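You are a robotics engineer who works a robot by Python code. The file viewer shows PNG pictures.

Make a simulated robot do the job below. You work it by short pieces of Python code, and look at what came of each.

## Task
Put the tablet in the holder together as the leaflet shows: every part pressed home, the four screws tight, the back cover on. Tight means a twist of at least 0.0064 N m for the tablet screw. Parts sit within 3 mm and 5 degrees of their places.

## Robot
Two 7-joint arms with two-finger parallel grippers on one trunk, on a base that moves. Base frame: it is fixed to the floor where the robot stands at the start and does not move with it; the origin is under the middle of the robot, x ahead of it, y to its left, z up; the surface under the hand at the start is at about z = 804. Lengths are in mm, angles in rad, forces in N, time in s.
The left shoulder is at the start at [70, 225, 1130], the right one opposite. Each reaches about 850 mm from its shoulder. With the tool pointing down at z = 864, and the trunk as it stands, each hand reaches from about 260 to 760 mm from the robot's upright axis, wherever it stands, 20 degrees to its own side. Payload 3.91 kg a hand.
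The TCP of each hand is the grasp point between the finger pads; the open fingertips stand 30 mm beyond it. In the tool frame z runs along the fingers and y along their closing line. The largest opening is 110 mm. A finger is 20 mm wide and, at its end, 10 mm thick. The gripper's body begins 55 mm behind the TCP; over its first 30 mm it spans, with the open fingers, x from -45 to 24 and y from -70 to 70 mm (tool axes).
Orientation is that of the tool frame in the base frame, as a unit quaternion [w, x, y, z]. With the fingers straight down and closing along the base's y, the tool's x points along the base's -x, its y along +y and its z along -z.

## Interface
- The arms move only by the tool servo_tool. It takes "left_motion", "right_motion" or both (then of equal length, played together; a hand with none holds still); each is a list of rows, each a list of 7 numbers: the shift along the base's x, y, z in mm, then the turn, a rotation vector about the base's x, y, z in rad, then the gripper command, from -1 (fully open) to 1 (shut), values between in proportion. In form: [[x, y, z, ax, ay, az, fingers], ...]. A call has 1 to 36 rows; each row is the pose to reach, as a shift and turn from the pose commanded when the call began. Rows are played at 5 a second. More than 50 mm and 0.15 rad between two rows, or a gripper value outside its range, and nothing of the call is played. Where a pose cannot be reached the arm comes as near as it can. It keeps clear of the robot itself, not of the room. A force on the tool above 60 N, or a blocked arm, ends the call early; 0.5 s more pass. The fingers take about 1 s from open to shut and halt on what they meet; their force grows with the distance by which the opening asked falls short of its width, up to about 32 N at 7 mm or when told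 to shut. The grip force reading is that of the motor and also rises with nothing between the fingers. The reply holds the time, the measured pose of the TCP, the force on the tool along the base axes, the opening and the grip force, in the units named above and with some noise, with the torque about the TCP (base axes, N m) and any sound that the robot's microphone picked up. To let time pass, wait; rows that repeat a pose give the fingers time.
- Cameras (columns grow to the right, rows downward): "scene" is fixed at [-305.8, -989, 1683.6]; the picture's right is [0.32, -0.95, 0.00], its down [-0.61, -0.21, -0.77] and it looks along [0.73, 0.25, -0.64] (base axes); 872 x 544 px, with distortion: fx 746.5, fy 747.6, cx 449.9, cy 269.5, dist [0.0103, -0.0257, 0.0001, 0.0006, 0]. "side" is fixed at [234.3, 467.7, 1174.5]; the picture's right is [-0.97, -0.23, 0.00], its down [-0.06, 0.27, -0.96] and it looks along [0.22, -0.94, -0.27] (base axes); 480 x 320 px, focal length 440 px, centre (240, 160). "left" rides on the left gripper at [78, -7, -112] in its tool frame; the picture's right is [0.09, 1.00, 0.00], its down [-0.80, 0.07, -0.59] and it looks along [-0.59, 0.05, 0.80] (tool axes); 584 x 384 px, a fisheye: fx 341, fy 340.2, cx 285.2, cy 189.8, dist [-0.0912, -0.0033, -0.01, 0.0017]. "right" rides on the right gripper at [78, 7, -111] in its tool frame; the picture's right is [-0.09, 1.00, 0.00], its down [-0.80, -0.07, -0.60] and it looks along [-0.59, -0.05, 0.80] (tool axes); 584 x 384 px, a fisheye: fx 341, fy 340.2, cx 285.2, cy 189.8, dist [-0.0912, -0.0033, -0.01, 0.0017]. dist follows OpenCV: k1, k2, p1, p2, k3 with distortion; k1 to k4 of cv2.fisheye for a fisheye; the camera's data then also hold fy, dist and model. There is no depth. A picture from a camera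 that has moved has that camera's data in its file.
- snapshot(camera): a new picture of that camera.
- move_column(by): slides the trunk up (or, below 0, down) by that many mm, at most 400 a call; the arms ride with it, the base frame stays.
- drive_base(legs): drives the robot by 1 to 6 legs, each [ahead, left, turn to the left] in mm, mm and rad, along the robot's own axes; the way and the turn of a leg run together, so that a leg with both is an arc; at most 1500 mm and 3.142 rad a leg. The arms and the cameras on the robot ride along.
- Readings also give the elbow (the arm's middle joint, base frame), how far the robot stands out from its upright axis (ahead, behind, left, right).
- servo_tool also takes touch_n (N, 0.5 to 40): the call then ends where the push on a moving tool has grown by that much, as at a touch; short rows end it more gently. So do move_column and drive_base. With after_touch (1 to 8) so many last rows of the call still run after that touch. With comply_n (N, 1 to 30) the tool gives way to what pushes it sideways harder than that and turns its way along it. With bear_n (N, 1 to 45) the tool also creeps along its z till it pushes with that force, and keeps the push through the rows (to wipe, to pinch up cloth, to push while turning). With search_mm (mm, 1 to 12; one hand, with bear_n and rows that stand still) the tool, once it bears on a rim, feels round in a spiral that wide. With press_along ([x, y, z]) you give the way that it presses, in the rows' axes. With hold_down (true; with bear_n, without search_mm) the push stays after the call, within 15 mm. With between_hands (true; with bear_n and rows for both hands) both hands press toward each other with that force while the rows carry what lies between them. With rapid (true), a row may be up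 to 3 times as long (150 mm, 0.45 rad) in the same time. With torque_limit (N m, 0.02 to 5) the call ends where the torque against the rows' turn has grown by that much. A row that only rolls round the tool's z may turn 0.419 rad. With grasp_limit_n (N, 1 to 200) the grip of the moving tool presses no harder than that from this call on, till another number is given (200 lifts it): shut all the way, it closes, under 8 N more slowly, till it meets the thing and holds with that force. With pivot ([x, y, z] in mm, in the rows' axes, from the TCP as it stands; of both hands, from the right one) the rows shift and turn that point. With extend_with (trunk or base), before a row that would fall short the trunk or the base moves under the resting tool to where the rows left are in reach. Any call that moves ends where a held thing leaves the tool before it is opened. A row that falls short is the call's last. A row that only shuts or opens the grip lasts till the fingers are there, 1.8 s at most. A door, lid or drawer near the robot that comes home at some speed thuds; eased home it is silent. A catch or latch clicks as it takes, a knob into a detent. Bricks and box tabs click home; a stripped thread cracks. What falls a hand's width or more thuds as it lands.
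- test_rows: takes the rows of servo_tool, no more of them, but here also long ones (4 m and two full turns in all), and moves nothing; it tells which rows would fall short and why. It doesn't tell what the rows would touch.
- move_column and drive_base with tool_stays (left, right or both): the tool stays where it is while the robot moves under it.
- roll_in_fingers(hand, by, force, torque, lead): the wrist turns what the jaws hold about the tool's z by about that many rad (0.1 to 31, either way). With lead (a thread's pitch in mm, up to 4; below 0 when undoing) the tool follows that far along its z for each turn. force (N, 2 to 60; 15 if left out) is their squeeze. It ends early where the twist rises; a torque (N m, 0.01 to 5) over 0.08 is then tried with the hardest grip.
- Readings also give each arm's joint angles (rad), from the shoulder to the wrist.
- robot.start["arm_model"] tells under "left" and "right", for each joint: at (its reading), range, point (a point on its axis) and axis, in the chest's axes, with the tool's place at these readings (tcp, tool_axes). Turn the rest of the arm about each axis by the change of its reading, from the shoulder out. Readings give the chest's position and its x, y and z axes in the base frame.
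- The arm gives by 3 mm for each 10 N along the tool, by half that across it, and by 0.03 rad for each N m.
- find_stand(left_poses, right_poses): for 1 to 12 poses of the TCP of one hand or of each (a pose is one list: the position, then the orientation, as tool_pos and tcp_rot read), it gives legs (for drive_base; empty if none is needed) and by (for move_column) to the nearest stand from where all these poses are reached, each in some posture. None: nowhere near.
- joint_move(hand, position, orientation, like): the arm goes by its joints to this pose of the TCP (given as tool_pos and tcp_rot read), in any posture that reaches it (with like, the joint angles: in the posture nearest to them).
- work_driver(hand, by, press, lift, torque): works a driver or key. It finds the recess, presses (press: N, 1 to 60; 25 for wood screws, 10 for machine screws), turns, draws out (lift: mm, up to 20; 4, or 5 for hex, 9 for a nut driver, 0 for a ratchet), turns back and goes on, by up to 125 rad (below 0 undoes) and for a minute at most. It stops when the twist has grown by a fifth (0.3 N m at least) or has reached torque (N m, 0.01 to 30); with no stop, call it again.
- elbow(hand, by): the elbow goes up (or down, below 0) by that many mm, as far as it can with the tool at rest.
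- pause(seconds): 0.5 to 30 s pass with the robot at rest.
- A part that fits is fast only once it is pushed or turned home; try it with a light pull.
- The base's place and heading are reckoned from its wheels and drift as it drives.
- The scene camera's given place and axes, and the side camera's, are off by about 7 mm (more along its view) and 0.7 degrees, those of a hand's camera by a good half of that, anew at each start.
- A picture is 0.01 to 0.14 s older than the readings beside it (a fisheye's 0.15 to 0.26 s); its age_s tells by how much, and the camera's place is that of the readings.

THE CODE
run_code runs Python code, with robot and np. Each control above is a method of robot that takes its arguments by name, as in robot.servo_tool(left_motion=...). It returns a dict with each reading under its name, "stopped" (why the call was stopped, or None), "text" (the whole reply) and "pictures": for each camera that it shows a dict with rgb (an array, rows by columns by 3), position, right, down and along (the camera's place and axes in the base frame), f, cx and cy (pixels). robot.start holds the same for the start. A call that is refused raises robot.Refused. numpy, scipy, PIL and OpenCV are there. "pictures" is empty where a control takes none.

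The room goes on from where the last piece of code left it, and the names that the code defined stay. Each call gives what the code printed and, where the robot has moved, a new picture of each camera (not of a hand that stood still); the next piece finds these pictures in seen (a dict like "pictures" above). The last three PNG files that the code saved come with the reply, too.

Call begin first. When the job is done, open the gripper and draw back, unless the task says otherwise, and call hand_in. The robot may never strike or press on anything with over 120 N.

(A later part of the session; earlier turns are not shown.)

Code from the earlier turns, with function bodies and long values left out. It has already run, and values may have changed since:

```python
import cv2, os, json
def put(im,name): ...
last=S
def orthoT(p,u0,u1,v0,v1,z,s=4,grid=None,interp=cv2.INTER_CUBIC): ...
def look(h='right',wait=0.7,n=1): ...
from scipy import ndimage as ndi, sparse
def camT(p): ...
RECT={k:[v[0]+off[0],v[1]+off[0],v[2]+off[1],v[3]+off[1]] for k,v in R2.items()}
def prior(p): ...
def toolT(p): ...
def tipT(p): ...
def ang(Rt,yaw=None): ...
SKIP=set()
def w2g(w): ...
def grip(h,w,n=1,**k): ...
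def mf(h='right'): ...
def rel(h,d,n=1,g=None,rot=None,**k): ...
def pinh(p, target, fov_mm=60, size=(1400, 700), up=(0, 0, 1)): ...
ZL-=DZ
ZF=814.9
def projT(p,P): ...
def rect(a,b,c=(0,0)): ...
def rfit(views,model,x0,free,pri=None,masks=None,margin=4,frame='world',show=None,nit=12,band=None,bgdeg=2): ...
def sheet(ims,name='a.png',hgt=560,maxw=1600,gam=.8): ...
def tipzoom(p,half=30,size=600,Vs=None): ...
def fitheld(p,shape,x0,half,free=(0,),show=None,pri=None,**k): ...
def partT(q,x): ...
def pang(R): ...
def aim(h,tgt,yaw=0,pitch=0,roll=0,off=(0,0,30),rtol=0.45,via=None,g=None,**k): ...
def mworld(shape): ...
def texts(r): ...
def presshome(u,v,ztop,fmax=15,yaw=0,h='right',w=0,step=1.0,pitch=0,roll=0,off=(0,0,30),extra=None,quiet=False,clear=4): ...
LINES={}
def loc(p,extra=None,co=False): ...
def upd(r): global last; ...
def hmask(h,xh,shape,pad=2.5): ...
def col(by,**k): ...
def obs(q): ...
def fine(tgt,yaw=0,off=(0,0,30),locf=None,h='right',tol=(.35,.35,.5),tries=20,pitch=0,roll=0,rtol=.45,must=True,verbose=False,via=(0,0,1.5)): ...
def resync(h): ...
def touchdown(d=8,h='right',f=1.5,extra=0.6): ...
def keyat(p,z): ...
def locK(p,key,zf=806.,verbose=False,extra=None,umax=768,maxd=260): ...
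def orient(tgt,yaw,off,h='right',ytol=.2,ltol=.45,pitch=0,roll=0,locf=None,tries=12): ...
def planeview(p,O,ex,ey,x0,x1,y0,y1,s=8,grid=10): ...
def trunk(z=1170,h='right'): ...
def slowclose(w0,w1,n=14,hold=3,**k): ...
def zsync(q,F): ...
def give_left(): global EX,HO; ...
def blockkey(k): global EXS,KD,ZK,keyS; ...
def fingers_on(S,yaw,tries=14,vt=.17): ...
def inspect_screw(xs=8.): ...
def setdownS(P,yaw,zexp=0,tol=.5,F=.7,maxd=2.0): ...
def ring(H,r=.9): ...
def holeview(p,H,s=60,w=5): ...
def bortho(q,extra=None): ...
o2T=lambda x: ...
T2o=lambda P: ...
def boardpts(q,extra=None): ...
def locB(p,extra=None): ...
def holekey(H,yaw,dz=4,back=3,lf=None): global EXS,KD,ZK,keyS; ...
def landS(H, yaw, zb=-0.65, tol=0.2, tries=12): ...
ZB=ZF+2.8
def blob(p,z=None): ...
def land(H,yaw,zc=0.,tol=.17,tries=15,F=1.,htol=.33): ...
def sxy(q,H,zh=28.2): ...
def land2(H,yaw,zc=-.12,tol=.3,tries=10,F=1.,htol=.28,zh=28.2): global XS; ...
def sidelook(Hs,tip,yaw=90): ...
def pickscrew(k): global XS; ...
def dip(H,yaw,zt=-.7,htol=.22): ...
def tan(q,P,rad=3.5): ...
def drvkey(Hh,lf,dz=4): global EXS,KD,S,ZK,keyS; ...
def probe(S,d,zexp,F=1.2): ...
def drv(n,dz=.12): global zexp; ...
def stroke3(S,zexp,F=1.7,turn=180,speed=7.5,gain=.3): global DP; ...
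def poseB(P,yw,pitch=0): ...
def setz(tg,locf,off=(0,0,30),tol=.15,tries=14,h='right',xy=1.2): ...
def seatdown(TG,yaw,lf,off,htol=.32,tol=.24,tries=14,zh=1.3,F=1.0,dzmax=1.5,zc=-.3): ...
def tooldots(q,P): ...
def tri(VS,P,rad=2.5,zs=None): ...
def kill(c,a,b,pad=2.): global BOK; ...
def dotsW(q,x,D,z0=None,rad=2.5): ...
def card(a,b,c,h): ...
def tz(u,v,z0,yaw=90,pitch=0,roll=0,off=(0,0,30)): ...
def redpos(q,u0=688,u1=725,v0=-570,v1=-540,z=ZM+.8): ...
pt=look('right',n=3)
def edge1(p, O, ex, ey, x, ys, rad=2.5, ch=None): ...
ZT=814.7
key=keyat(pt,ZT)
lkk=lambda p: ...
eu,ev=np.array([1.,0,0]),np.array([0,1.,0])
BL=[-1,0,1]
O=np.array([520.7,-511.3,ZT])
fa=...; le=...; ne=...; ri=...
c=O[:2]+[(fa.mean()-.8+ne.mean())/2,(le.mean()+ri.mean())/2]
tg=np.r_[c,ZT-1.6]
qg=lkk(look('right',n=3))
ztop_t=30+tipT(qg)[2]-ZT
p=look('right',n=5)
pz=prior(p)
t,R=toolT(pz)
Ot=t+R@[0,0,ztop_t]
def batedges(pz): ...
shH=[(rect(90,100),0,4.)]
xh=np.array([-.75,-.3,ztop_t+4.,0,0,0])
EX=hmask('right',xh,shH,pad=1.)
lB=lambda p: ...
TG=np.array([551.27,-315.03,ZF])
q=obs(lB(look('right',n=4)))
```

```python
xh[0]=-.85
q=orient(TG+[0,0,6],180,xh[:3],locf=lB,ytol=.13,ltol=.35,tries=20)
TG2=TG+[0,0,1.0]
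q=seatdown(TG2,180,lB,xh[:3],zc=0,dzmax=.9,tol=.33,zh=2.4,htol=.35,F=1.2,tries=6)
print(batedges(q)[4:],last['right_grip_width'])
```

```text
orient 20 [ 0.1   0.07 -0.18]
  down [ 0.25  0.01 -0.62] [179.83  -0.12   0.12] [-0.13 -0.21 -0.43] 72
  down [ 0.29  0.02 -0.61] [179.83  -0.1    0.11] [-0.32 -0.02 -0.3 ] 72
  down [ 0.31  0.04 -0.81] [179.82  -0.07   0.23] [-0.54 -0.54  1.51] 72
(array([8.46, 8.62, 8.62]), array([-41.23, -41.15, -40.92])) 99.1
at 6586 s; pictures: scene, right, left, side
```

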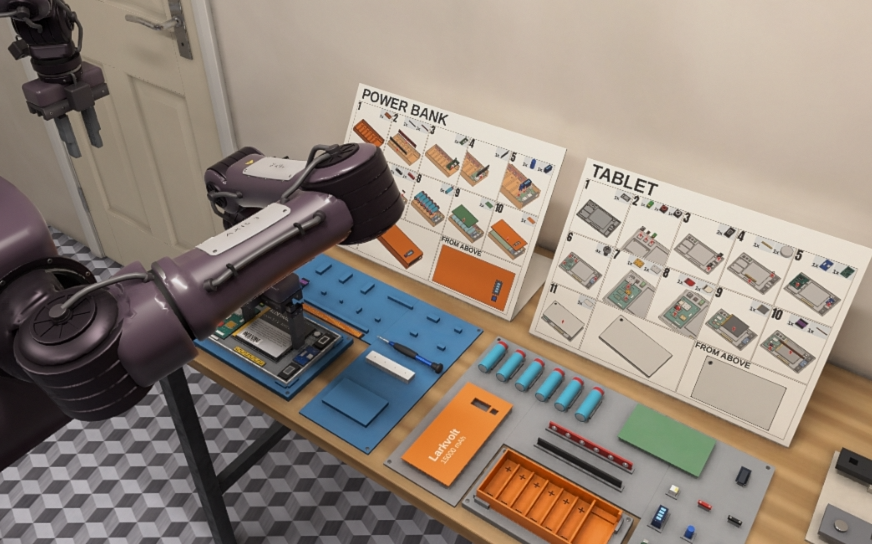

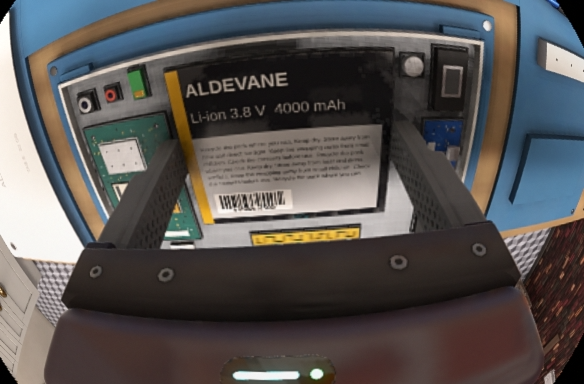

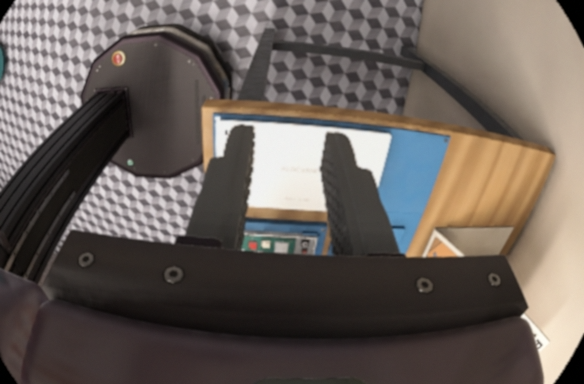

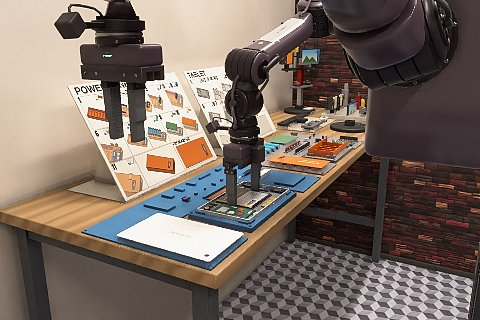

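```python
col(1.1); q=lB(look('right',n=2)); print(partT(q,xh)[0]-TG,mf())
grip('right',103.5,n=1); q=lB(look('right',n=2)); print(last['right_grip_width'],texts(last),mf())
rel('right',(0,0,14),n=4); SKIP.add('bat'); EX=None; q=obs(loc(look('right',n=4))); print(q['n'])
im=orthoT(q,495,610,-375,-255,ZF+3,s=6,grid=10); put(im,'b.png')
grip('right',0,grasp_limit_n=200,n=2)
q=presshome(551.3,-315,ZF+4.,fmax=12,yaw=180)
```

```text
[-0.11 -0.54  0.44] [-0.05  0.12 -0.35]
103.1 [] [-0.32  0.18  0.26]
62
  >> heard: snap
['heard: snap', "stopped in row 12 (right hand): the force on the tool changed by as much as was asked; the commanded pose now lies on the row's line, as far along as the tool got"]
  touch at [ 0.23  0.87 -0.08] F [ 0.02 -0.    0.33]
   at [ 0.25  0.94 -0.11] F [-1.24 -0.56  3.88]
   at [ 0.25  0.93 -0.11] F [-1.19 -0.37  3.9 ]
   at [ 0.25  0.91 -0.11] F [-0.61  1.32  3.52]
   at [ 0.25  0.89 -0.15] F [-0.88  1.38  8.4 ]
   at [ 0.26  0.93 -0.16] F [-1.76  0.67 10.72]
   at [ 0.25  0.83 -0.21] F [-0.83 -1.07 13.37]
  end [ 0.25  0.83 -0.21] [-0.83 -1.07 13.37]
at 6606 s; pictures: scene, right, side, b.png
```

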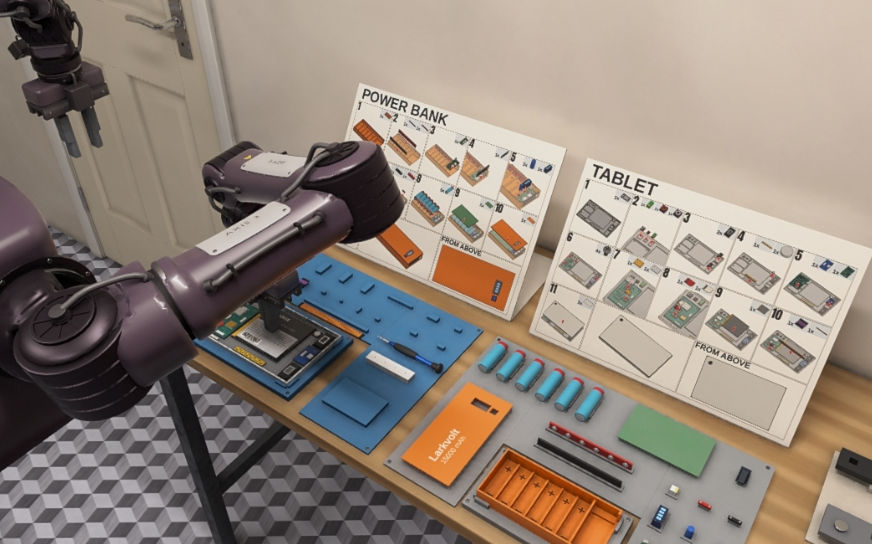

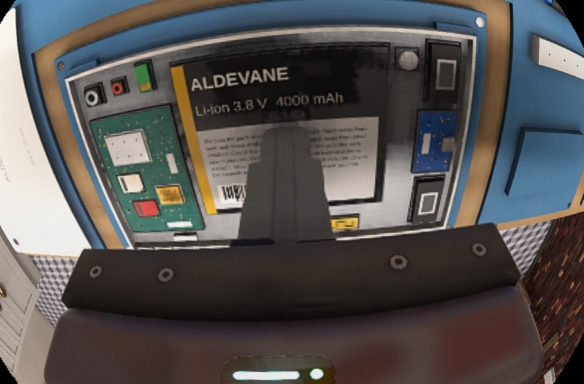

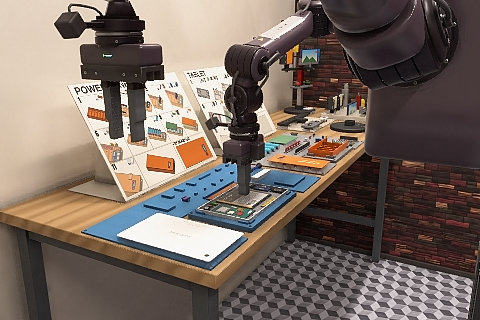

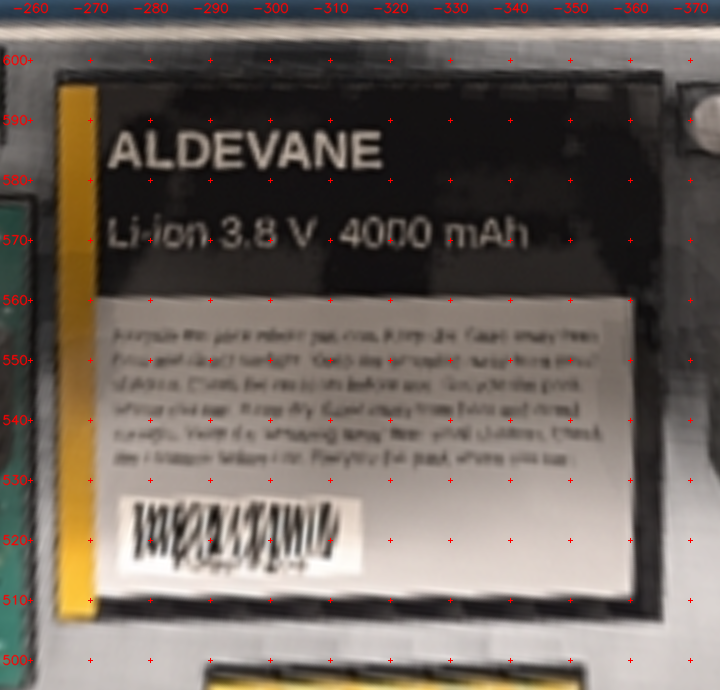

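```python
aim('right',(551,-315,850),180,g=w2g(70)); aim('right',(510,-250,835),135); V1=[obs(locB(look('right',n=4)))]
aim('right',(497,-245,828),90); V1.append(obs(locB(look('right',n=4))))
aim('right',(497,-225,838),90,40); V1.append(obs(locB(look('right',n=6))))
aim('right',(560,-260,860),90,0); aim('right',(677,-262,828),90); V2=[obs(prior(look('right',n=5)))]
aim('right',(677,-225,835),90,45); V2.append(obs(prior(look('right',n=6))))
aim('right',(677,-262,850),90,0); aim('right',(690,-262,828),10); V2.append(obs(prior(look('right',n=5))))
ims=[orthoT(V1[1],478,512,-262,-228,ZB+.9,s=14,grid=5),pinh(V1[2],np.array([494.,-245,ZB]),36,(600,476)),orthoT(V2[0],662,692,-277,-247,811.5,s=16,grid=5),pinh(V2[1],np.array([677.2,-262,811]),32,(600,476)),orthoT(V2[2],662,692,-277,-247,811.5,s=16,grid=5)]
sheet(ims,hgt=476,maxw=1650,gam=.75)
```

```text
at 6626 s; pictures: scene, right, side, a.png
```

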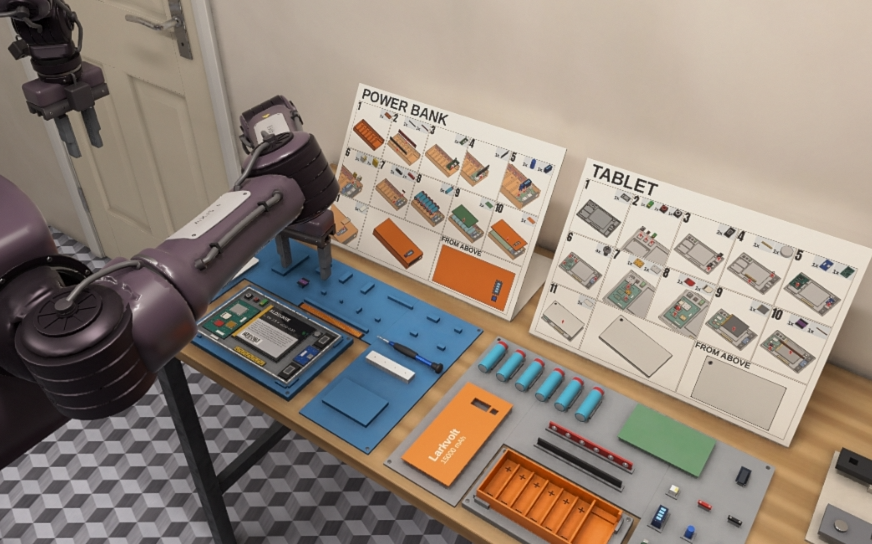

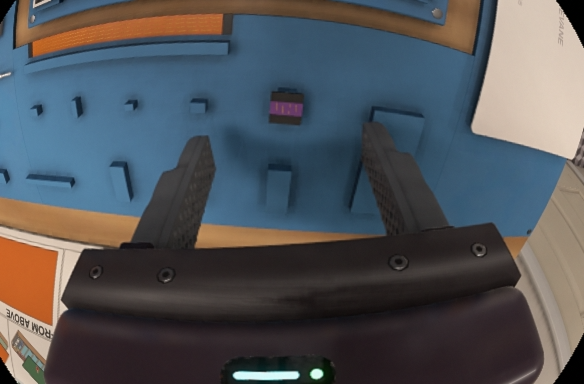

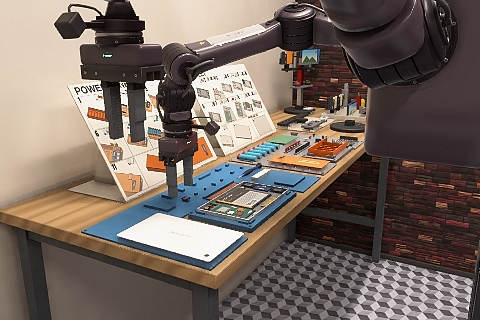

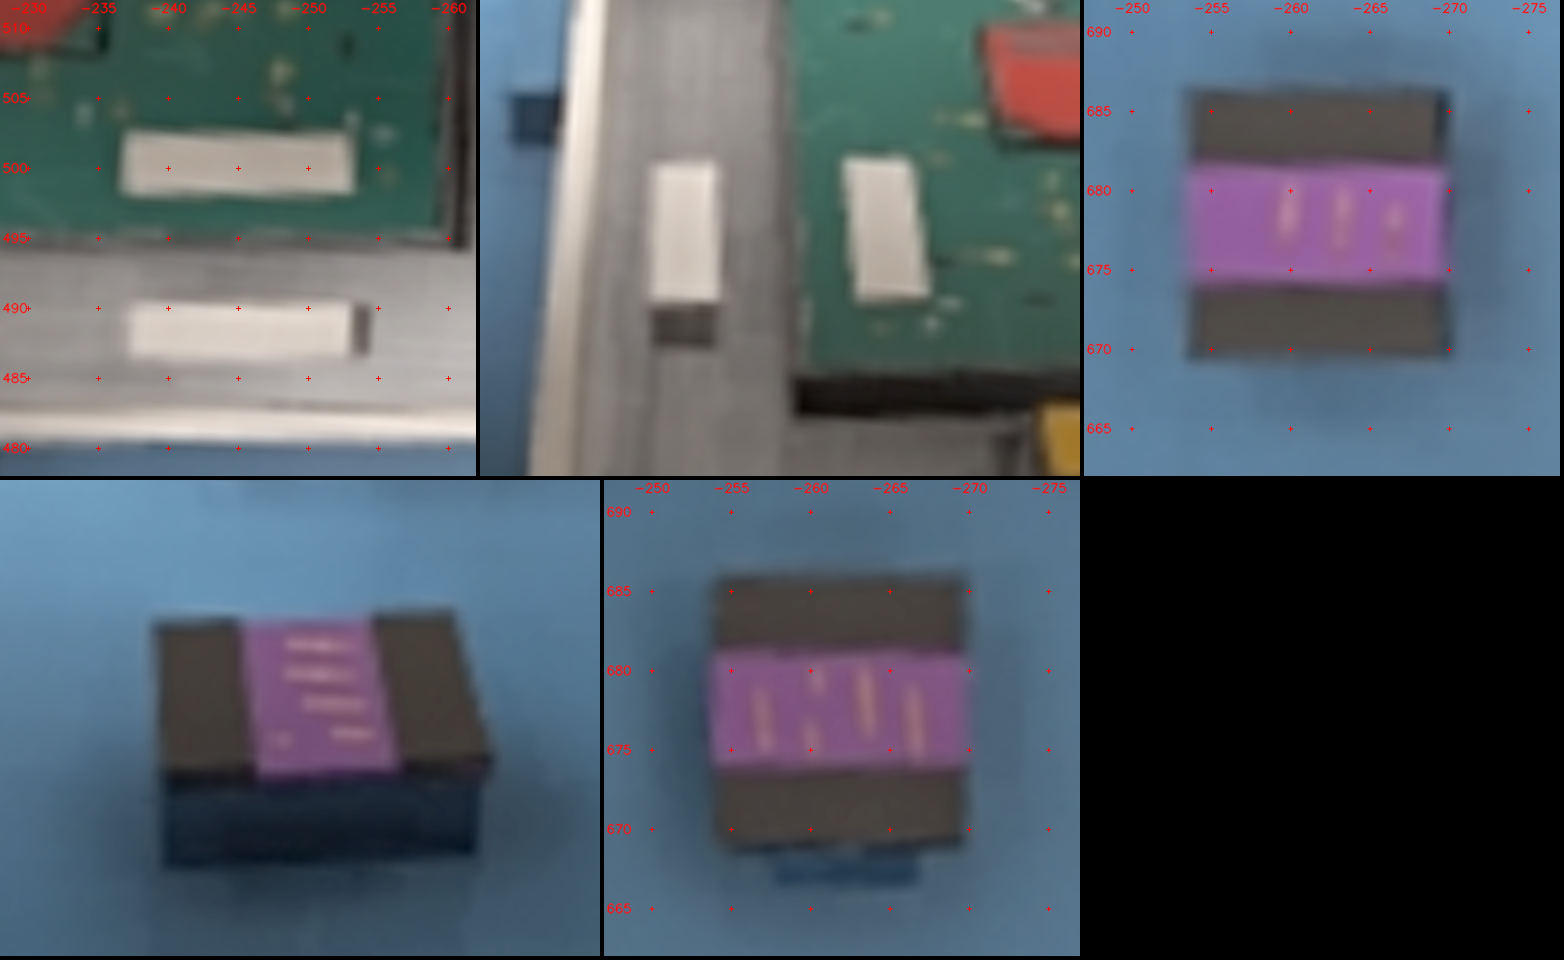

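```python
aim('right',(677,-262,835),90,g=w2g(8)); aim('right',(677.5,-262,835),180); obs(prior(look('right'))); grip('right',0,n=2)
aim('right',(677.5,-262,817),180); obs(prior(look('right'))); p=touchdown(9); pt=look('right',n=4); print(tipT(prior(pt)),mf())
ZT=811.8; key=keyat(pt,ZT); lkk=lambda p:locK(p,key,zf=806.5,maxd=260)
rel('right',(0,0,4),n=2); grip('right',23,n=2); q=obs(lkk(look('right',n=4))); print(tipT(q),q['n'],q['rms'])
def flexsh(h): return [(rect(16.8,16),0,h),(rect(7.2,16),h,h+.01)]
sh=[]
for h in (.8,1.2,1.6):
    x,sd,e=rfit([q],mworld(flexsh(h)),[677.5,-262,ZT-h,0,0,0],[0,1,3],pri=2,show=sh,margin=2); print(h,x,sd,e)
sheet(sh+[orthoT(q,662,692,-277,-247,ZT,s=16,grid=5)],hgt=480)
```

```text
[ 678.85 -262.09  811.95] [-0.59  0.4   1.86]
touch: read z 811.95 [-0.59  0.4   1.86]
[ 678.79 -262.23  817.56] 38 0.11721392463232178
0.8 [ 678.25 -261.15  811.      0.3     0.      0.  ] [0.03 0.05 0.29] 12.927178830681388
1.2 [ 678.24 -261.15  810.6     0.31    0.      0.  ] [0.03 0.05 0.29] 12.941468163336765
1.6 [ 678.25 -261.14  810.2     0.34    0.      0.  ] [0.03 0.06 0.31] 12.891457919916501
at 6642 s; pictures: scene, right, side, a.png
```

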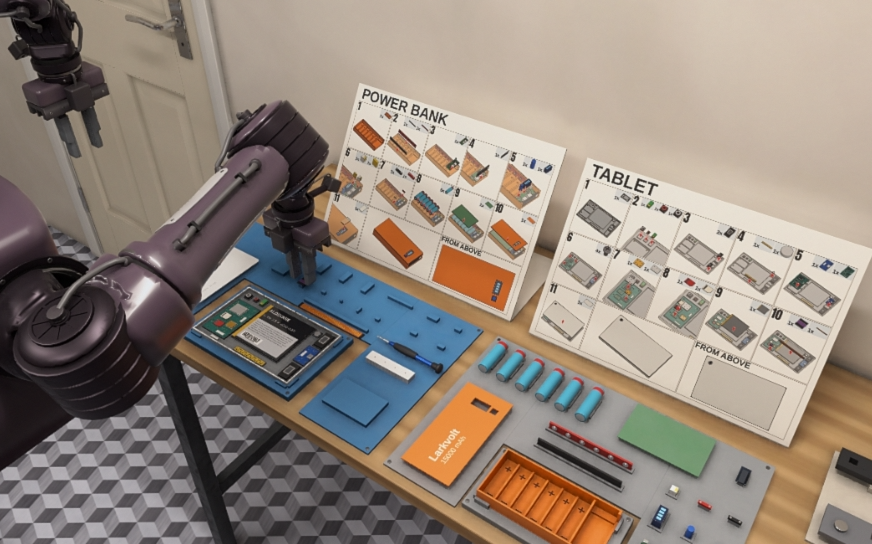

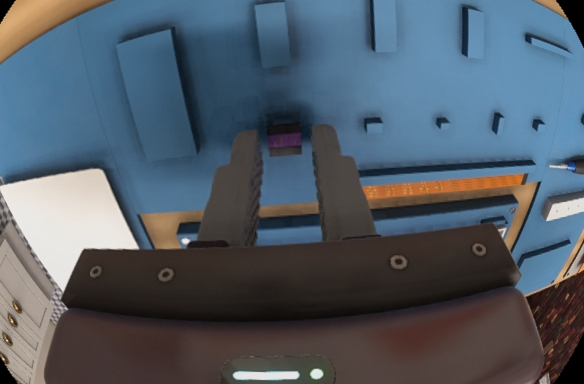

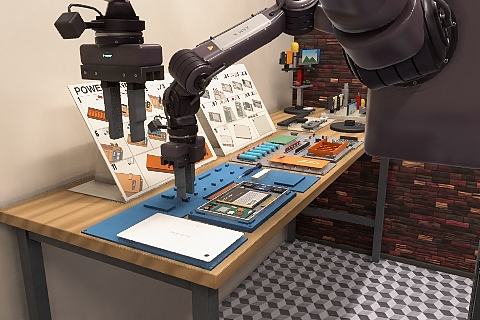

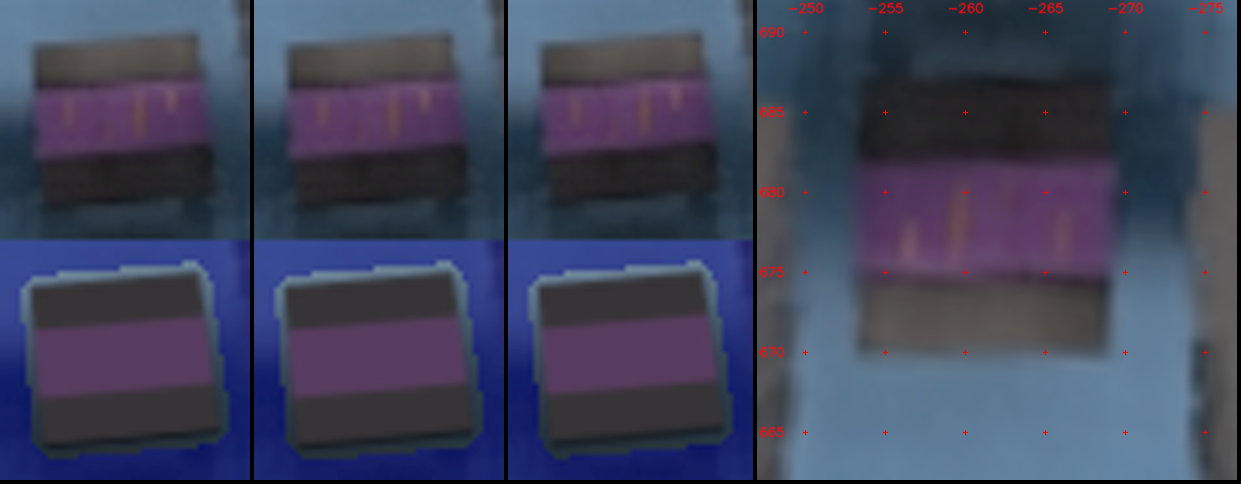

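```python
yw=180.3; tg=np.array([678.25+2.2,-261.15,ZT-1.15])
grip('right',20.5); obs(lkk(look('right')))
q=fine(tg+[0,0,.3],yw,locf=lkk,tol=(.5,.4,.9)); q=setz(tg,lkk,tol=.2)
r=slowclose(20,10,n=10,hold=4,grasp_limit_n=10); qg=lkk(look('right',n=3)); print(last['right_grip_width'],last['right_grip_force'],tipT(qg)-tg,mf())
zt=30+tipT(qg)[2]-ZT
rel('right',(0,0,12),n=6); aim('right',(695,-225,830),180); p=look('right',n=5); print(last['right_grip_width'])
shH=flexsh(1.2); sh=[]
xh,sd,e=fitheld(p,shH,np.array([-2.2,-.15,zt+1.2,0,0,0.]),8,free=(0,),show=sh,bgdeg=1); print(xh,sd,e)
print(fitheld(qg,shH,xh,8,free=(0,),bgdeg=1)[0])
pz=prior(p); t,R=toolT(pz)
sheet([planeview(pz,t+R@[0,0,zt],R[:,1],R[:,0],-12,12,-14,10,s=26,grid=2)]+sh,hgt=624)
```

```text
fine 5 [-0.48 -0.22 -0.14] [180.49   0.21   0.02] n 38 0.1 F [-0.15  0.    0.17]
setz 0 [-0.54 -0.19  0.12] [-0.01  0.41  0.07] 38
15.7 9.5 [-0.39 -0.3   0.26] [ 0.25  0.39 -0.24]
15.7
[-1.68 -0.15 30.31  0.    0.    0.  ] [0.03] 14.318355351707513
[-1.65 -0.15 30.31  0.    0.    0.  ]
at 6659 s; pictures: scene, right, side, a.png
```

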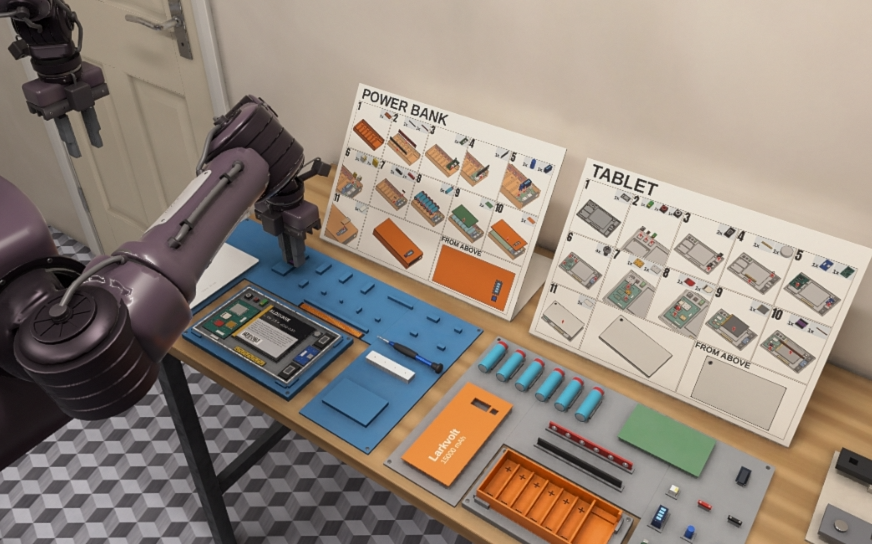

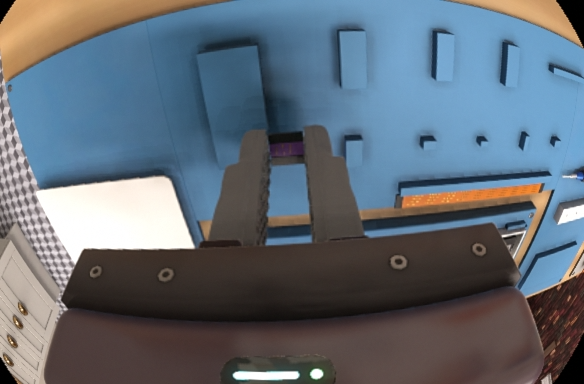

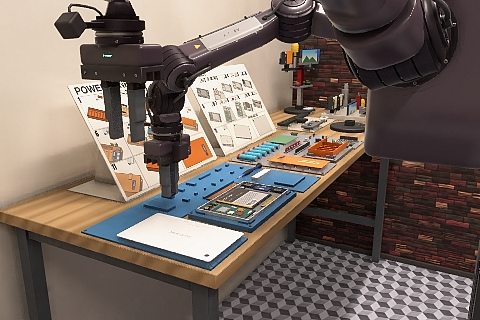

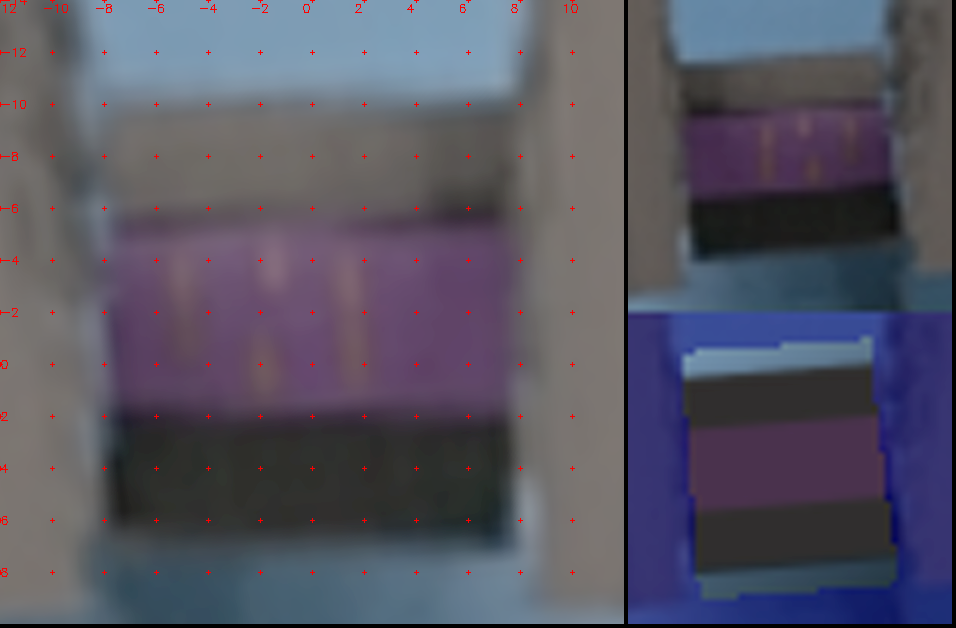

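```python
EX=hmask('right',xh,shH); lB=lambda p:locB(p,EX)
TG=np.array([494.3,-245.05,ZB+.9])
aim('right',(660,-240,850),180); aim('right',(520,-245,850),180); trunk(1165)
aim('right',TG+[0,0,14],180,off=xh[:3]); q=obs(lB(look('right'))); print(q['n'],q['nb'])
q=orient(TG+[0,0,6],180,xh[:3],locf=lB,ytol=.4); print(q['n'],q['nb'],fitheld(look('right',n=4),shH,xh,8,free=(0,),bgdeg=1)[0])
q=seatdown(TG,180,lB,xh[:3],zc=0,dzmax=1.2,tol=.36,zh=1.6,htol=.4)
F5=np.c_[rect(16,16)+TG[:2],np.full(4,ZB+.9)]
sheet([tipzoom(q,half=45,Vs=[F5])])
```

```text
83 33
orient 1 [ 0.12 -0.17 -0.21]
80 31 [-1.8  -0.15 30.31  0.    0.    0.  ]
  down [ 0.32  0.16 -0.12] [179.83   0.14   0.09] [ 0.37  0.08 -0.14] 78
  down [ 0.46  0.36 -0.37] [179.84   0.11   0.11] [ 0.13 -0.52  1.09] 76
  down [-0.02 -0.03 -0.52] [179.82   0.2    0.21] [0.14 0.61 2.  ] 76
at 6680 s; pictures: scene, right, side, a.png
```

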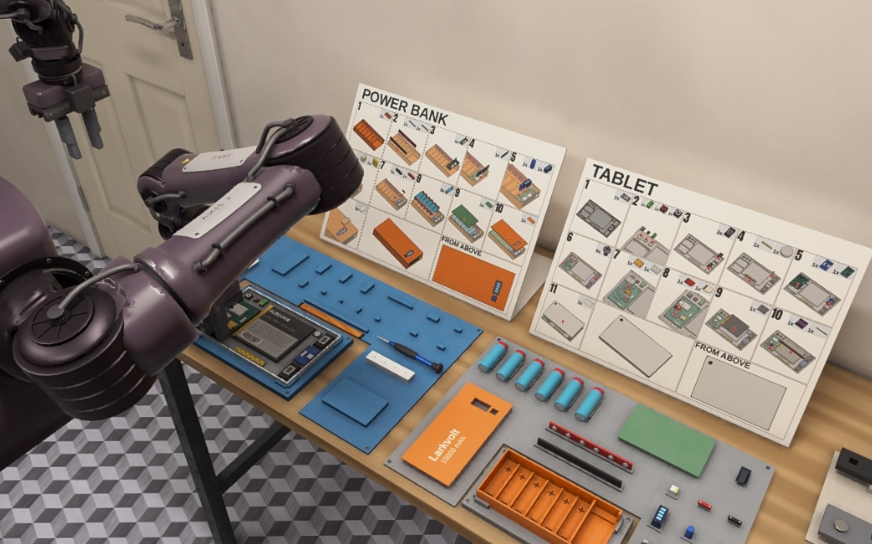

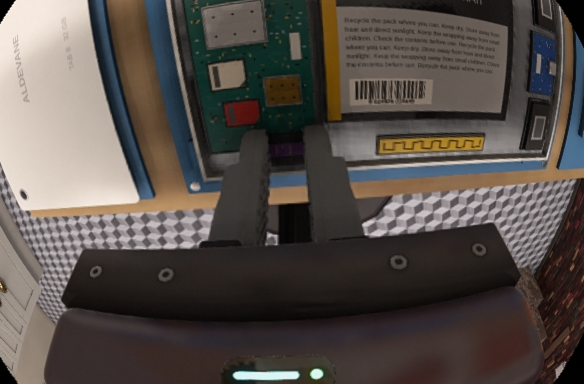

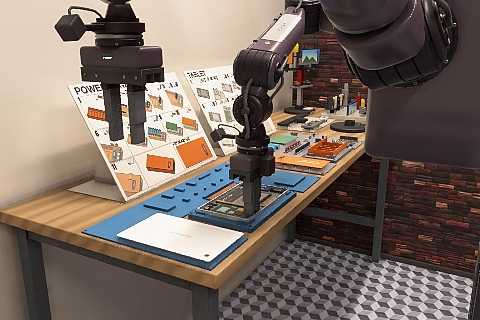

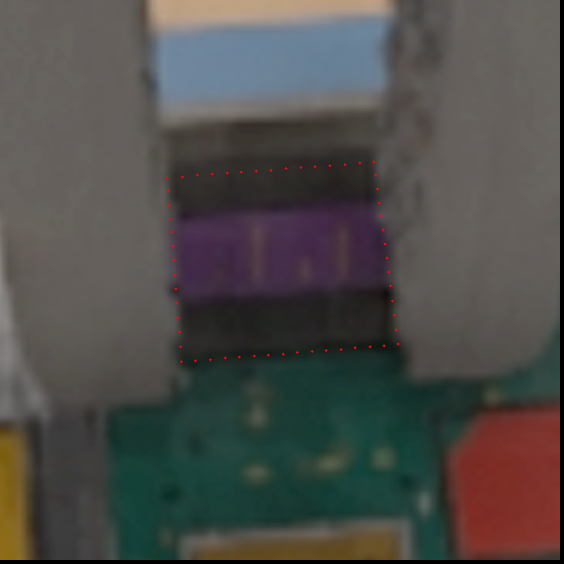

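```python
col(.4); slowclose(12,20,n=10,hold=3); q=lB(look('right',n=2)); print(last['right_grip_width'],texts(last),mf())
col(7); EX=None; rel('right',(0,0,5),n=2); grip('right',40,grasp_limit_n=200,n=2); q=obs(locB(look('right',n=4)))
x,sd,e=rfit([q],mworld(flexsh(.8)),[TG[0],TG[1],ZB+.9,0,0,0],[0,1,3],pri=2,margin=2); print(x-np.r_[TG,0,0,0],sd,e)
im=orthoT(q,478,512,-262,-228,ZB+1.7,s=16,grid=5); sheet([im],hgt=544,gam=.7)
if np.abs(x[:2]-TG[:2]).max()<.8:
    grip('right',0,n=2); q=presshome(495.3,-245.05,ZB+1.7,fmax=10,yaw=180,clear=5)
```

```text
20.0 [] [-0.24  0.08  0.61]
[-0.27  0.28  0.   -0.37  0.    0.  ] [0.02 0.03 0.17] 5.093638707392042
  touch at [-0.46 -0.53  0.38] F [0.05 0.19 0.88]
   at [-0.45 -0.5   0.31] F [-0.16 -1.13  4.62]
   at [-0.45 -0.5   0.3 ] F [-0.6  -1.04  4.47]
   at [-0.43 -0.49  0.28] F [-0.17 -1.34  6.83]
   at [-0.41 -0.54  0.3 ] F [-0.13  0.25  9.02]
   at [-0.47 -0.51  0.19] F [-0.3   0.56  8.95]
   at [-0.38 -0.49  0.27] F [-0.64 -1.45 12.2 ]
  end [-0.38 -0.49  0.27] [-0.64 -1.45 12.2 ]
at 6704 s; pictures: scene, right, left, side, a.png
```

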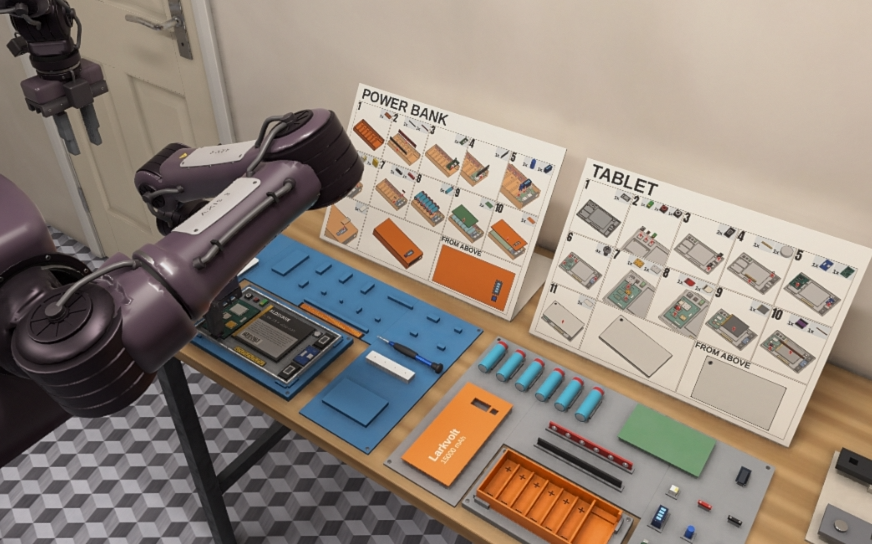

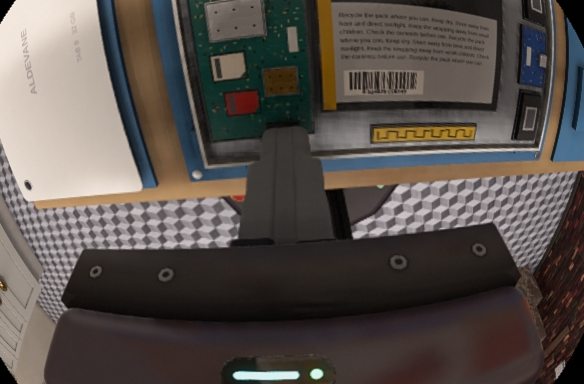

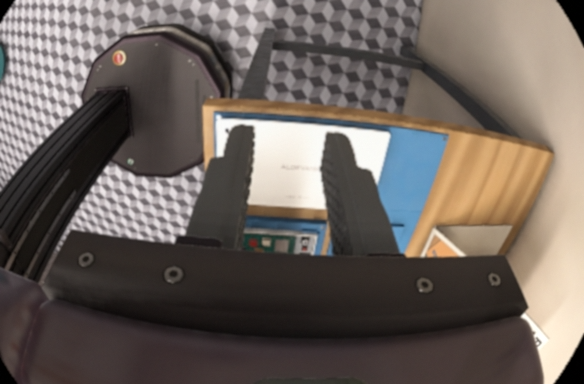

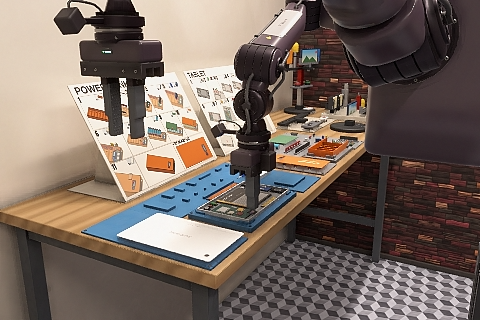

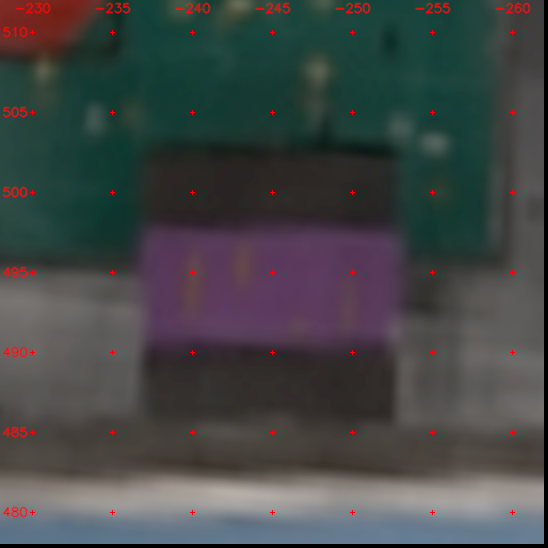

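```python
_upd0=upd; HEARD=[]
def upd(r):
    for l in r.get('text','').split('\n'):
        if 'heard' in l: HEARD.append(l); print('  ** ',l)
    return _upd0(r)
kill(TG,16.8,16,1.5)
def pulltest(P,yaw,w,lf,up=.9,lim=10):
    grip('right',w+4.5,n=2); aim('right',P+[0,0,5],yaw); obs(lf(look('right')))
    fine(P+[0,0,1.3],yaw,locf=lf,tol=(.5,.35,.6)); setz(P,lf,tol=.25)
    slowclose(w+4,w-6,n=10,hold=4,grasp_limit_n=lim); q0=lf(look('right',n=3)); print('held',tipT(q0)-P,last['right_grip_width'],last['right_grip_force'],mf())
    qs=[q0]
    for i in range(2):
        col(up); q1=lf(look('right',wait=1.,n=3)); print('up',tipT(q1)-P,last['right_grip_width'],mf()); qs.append(q1)
        if mf()[2]<-1.5: break
    col(-up*(i+1)); q2=lf(look('right',n=2)); print('back',tipT(q2)-P,mf())
    return qs
mk=hmask('right',np.array([-1.7,0,30.3,0,0,0]),flexsh(1.2)); lB=lambda p:locB(p,mk)
qs=pulltest(np.array([TG[0]+1.6,TG[1]+.1,ZB+1.0]),180,16,lB)
```

```text
48
fine 2 [-0.16 -0.12 -0.03] [179.87   0.1    0.17] n 77 0.18 F [-0.2  -0.26 -0.03]
setz 1 [-0.74 -0.18  0.02] [ 0.05 -0.01 -0.08] 77
held [-0.32 -0.01 -0.31] 15.7 9.8 [-0.16 -0.53  0.09]
up [-0.32 -0.03 -0.21] 15.7 [-0.15 -0.48 -0.03]
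up [-0.32 -0.02 -0.22] 15.7 [-0.4   0.13 -0.31]
back [-0.31  0.01 -0.27] [-0.83 -0.69  0.01]
at 6720 s; pictures: scene, right, side
```

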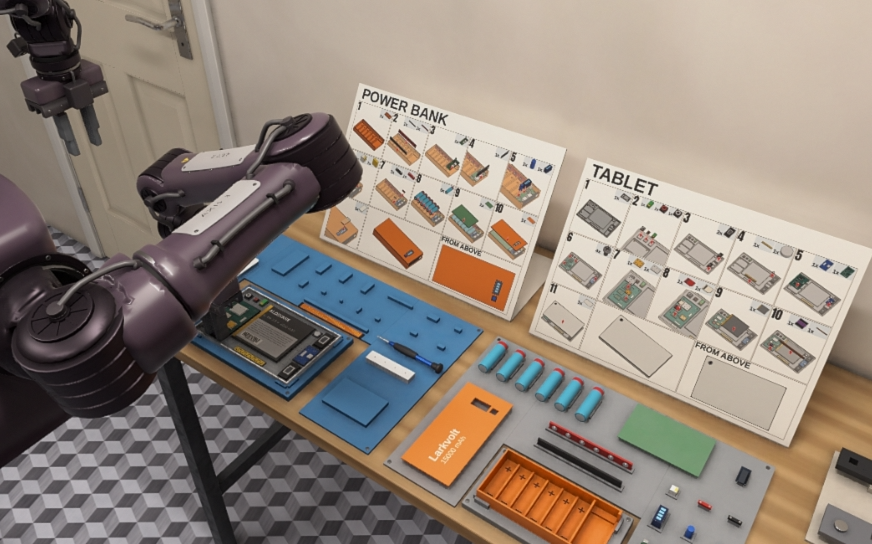

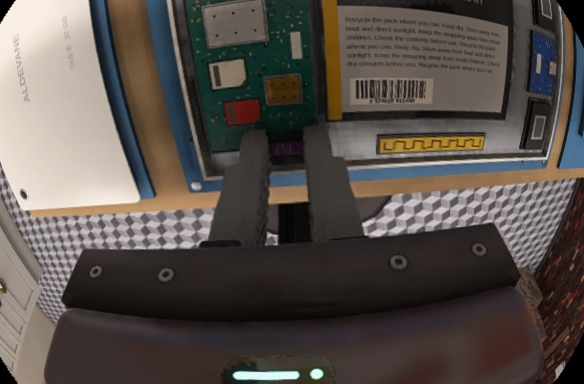

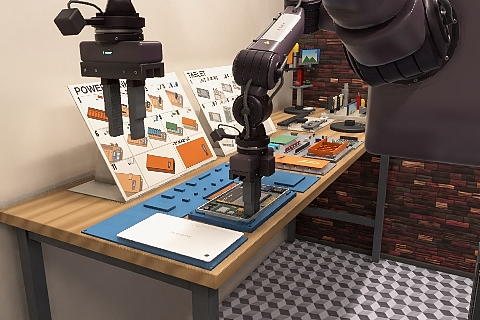

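```python
P=np.array([TG[0]+1.6,TG[1]+.1,ZB+1.0])
r=rel('right',(0,0,2.4),n=8,touch_n=2.); print(r['stopped']); q1=lB(look('right',wait=1.,n=3)); print('up',tipT(q1)-P,last['right_grip_width'],mf(),last['right_contact_force'])
sheet([tipzoom(qs[0],half=45,Vs=[F5]),tipzoom(q1,half=45,Vs=[F5])])
```

```text
STOP stopped in row 8 (right hand): the held thing left the tool; the commanded pose is now the measured one
stopped in row 8 (right hand): the held thing left the tool; the commanded pose is now the measured one
up [-0.9  -0.54  2.39] 9.4 [-0.15  0.31  0.2 ] [0.8, 0.0, -0.2]
at 6723 s; pictures: scene, right, side, a.png
```

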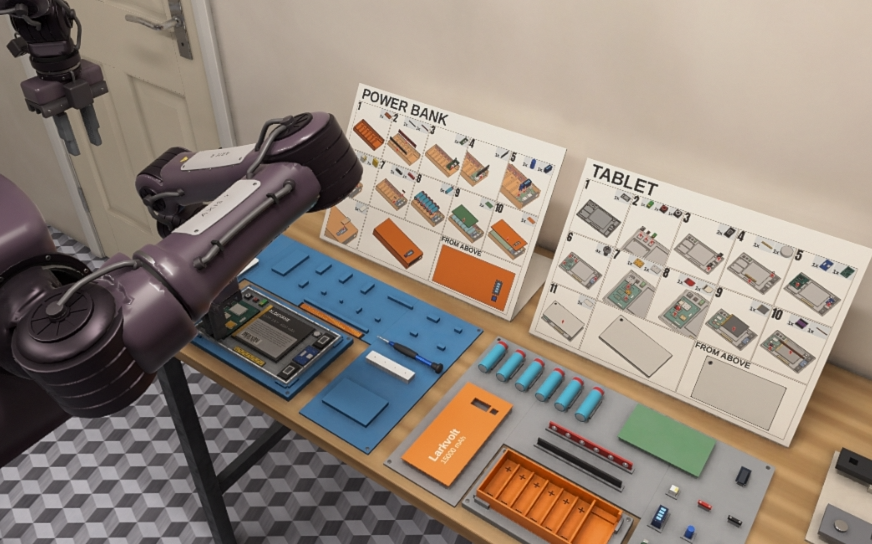

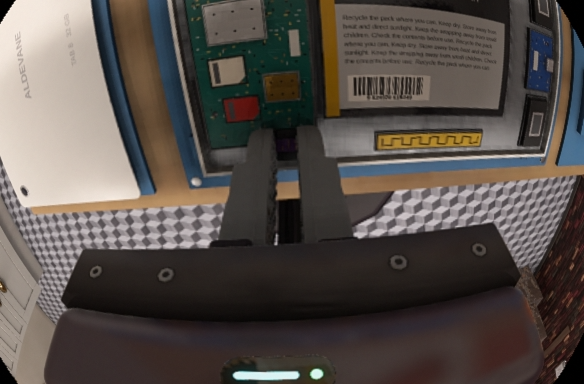

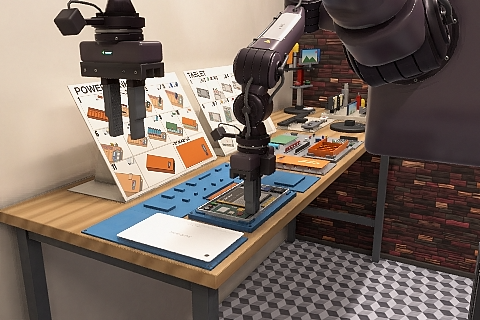

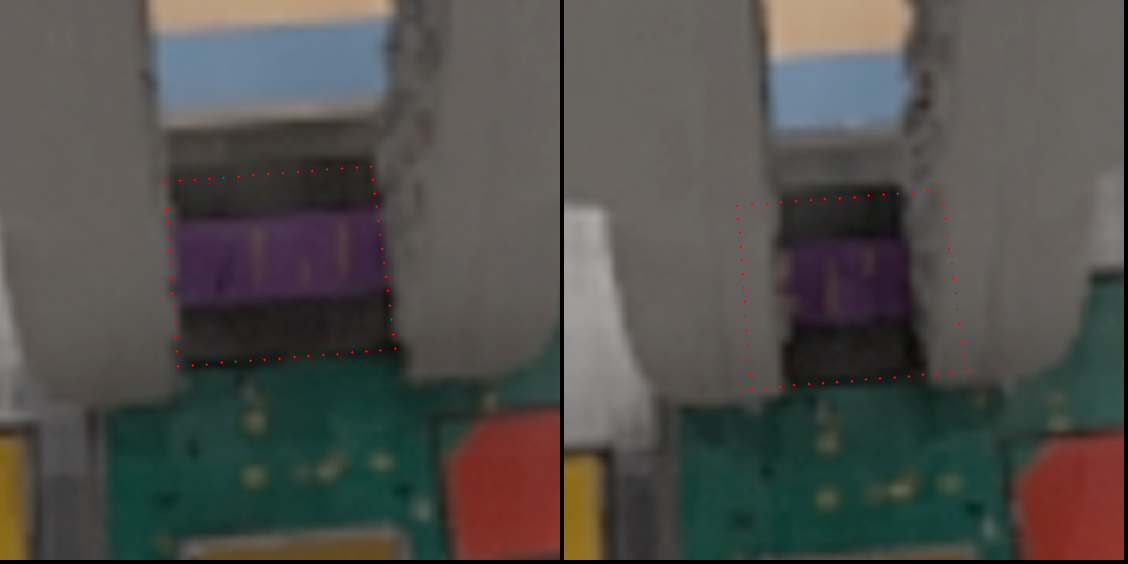

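```python
resync('right'); rel('right',(0,0,6),n=2); grip('right',0,n=2,grasp_limit_n=200); obs(locB(look('right')))
q=presshome(495.5,-245.0,ZB+2.0,fmax=6,yaw=180,clear=4,quiet=True)
aim('right',(520,-250,840),180,g=w2g(70)); q=obs(locB(look('right',n=4)))
x,sd,e=rfit([q],mworld(flexsh(1.1)),[TG[0],TG[1],ZB+.9,0,0,0],[0,1,3],pri=2,margin=2); print(x-np.r_[TG,0,0,0],sd,e)
aim('right',(600,-330,850),180); V3=[]
for P,yw,pt_ in [((630,-362,835),180,0),((634,-300,828),180,0),((634,-425,828),180,0),((634,-362,850),90,0),((634,-385,835),90,45)]:
    aim('right',P,yw,pt_); V3.append(obs(loc(look('right',n=4)))); print(V3[-1]['n'])
aim('right',(634,-362,860),90,0)
put(np.vstack([orthoT(V3[0],618,662,-440,-284,804.5,s=9,grid=10),orthoT(V3[3],618,662,-440,-284,804.5,s=9,grid=10)]),'b.png')
sheet([orthoT(V3[1],620,656,-310,-280,804.8,s=16,grid=5),orthoT(V3[2],620,656,-442,-412,804.8,s=16,grid=5),pinh(V3[4],np.array([638.,-428,805]),36,(640,576))],hgt=576,gam=.75,maxw=1700)
```

```text
touch at [-0.32  0.25 -0.05] F [1.48 0.14 1.82]
  end [-0.36  0.3  -0.23] [ 0.5  -0.6   7.32]
[-0.09  0.16  0.    0.58  0.    0.  ] [0.02 0.05 0.24] 22.84607449340611
26
13
35
73
70
at 6755 s; pictures: scene, right, side, b.png, a.png
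```

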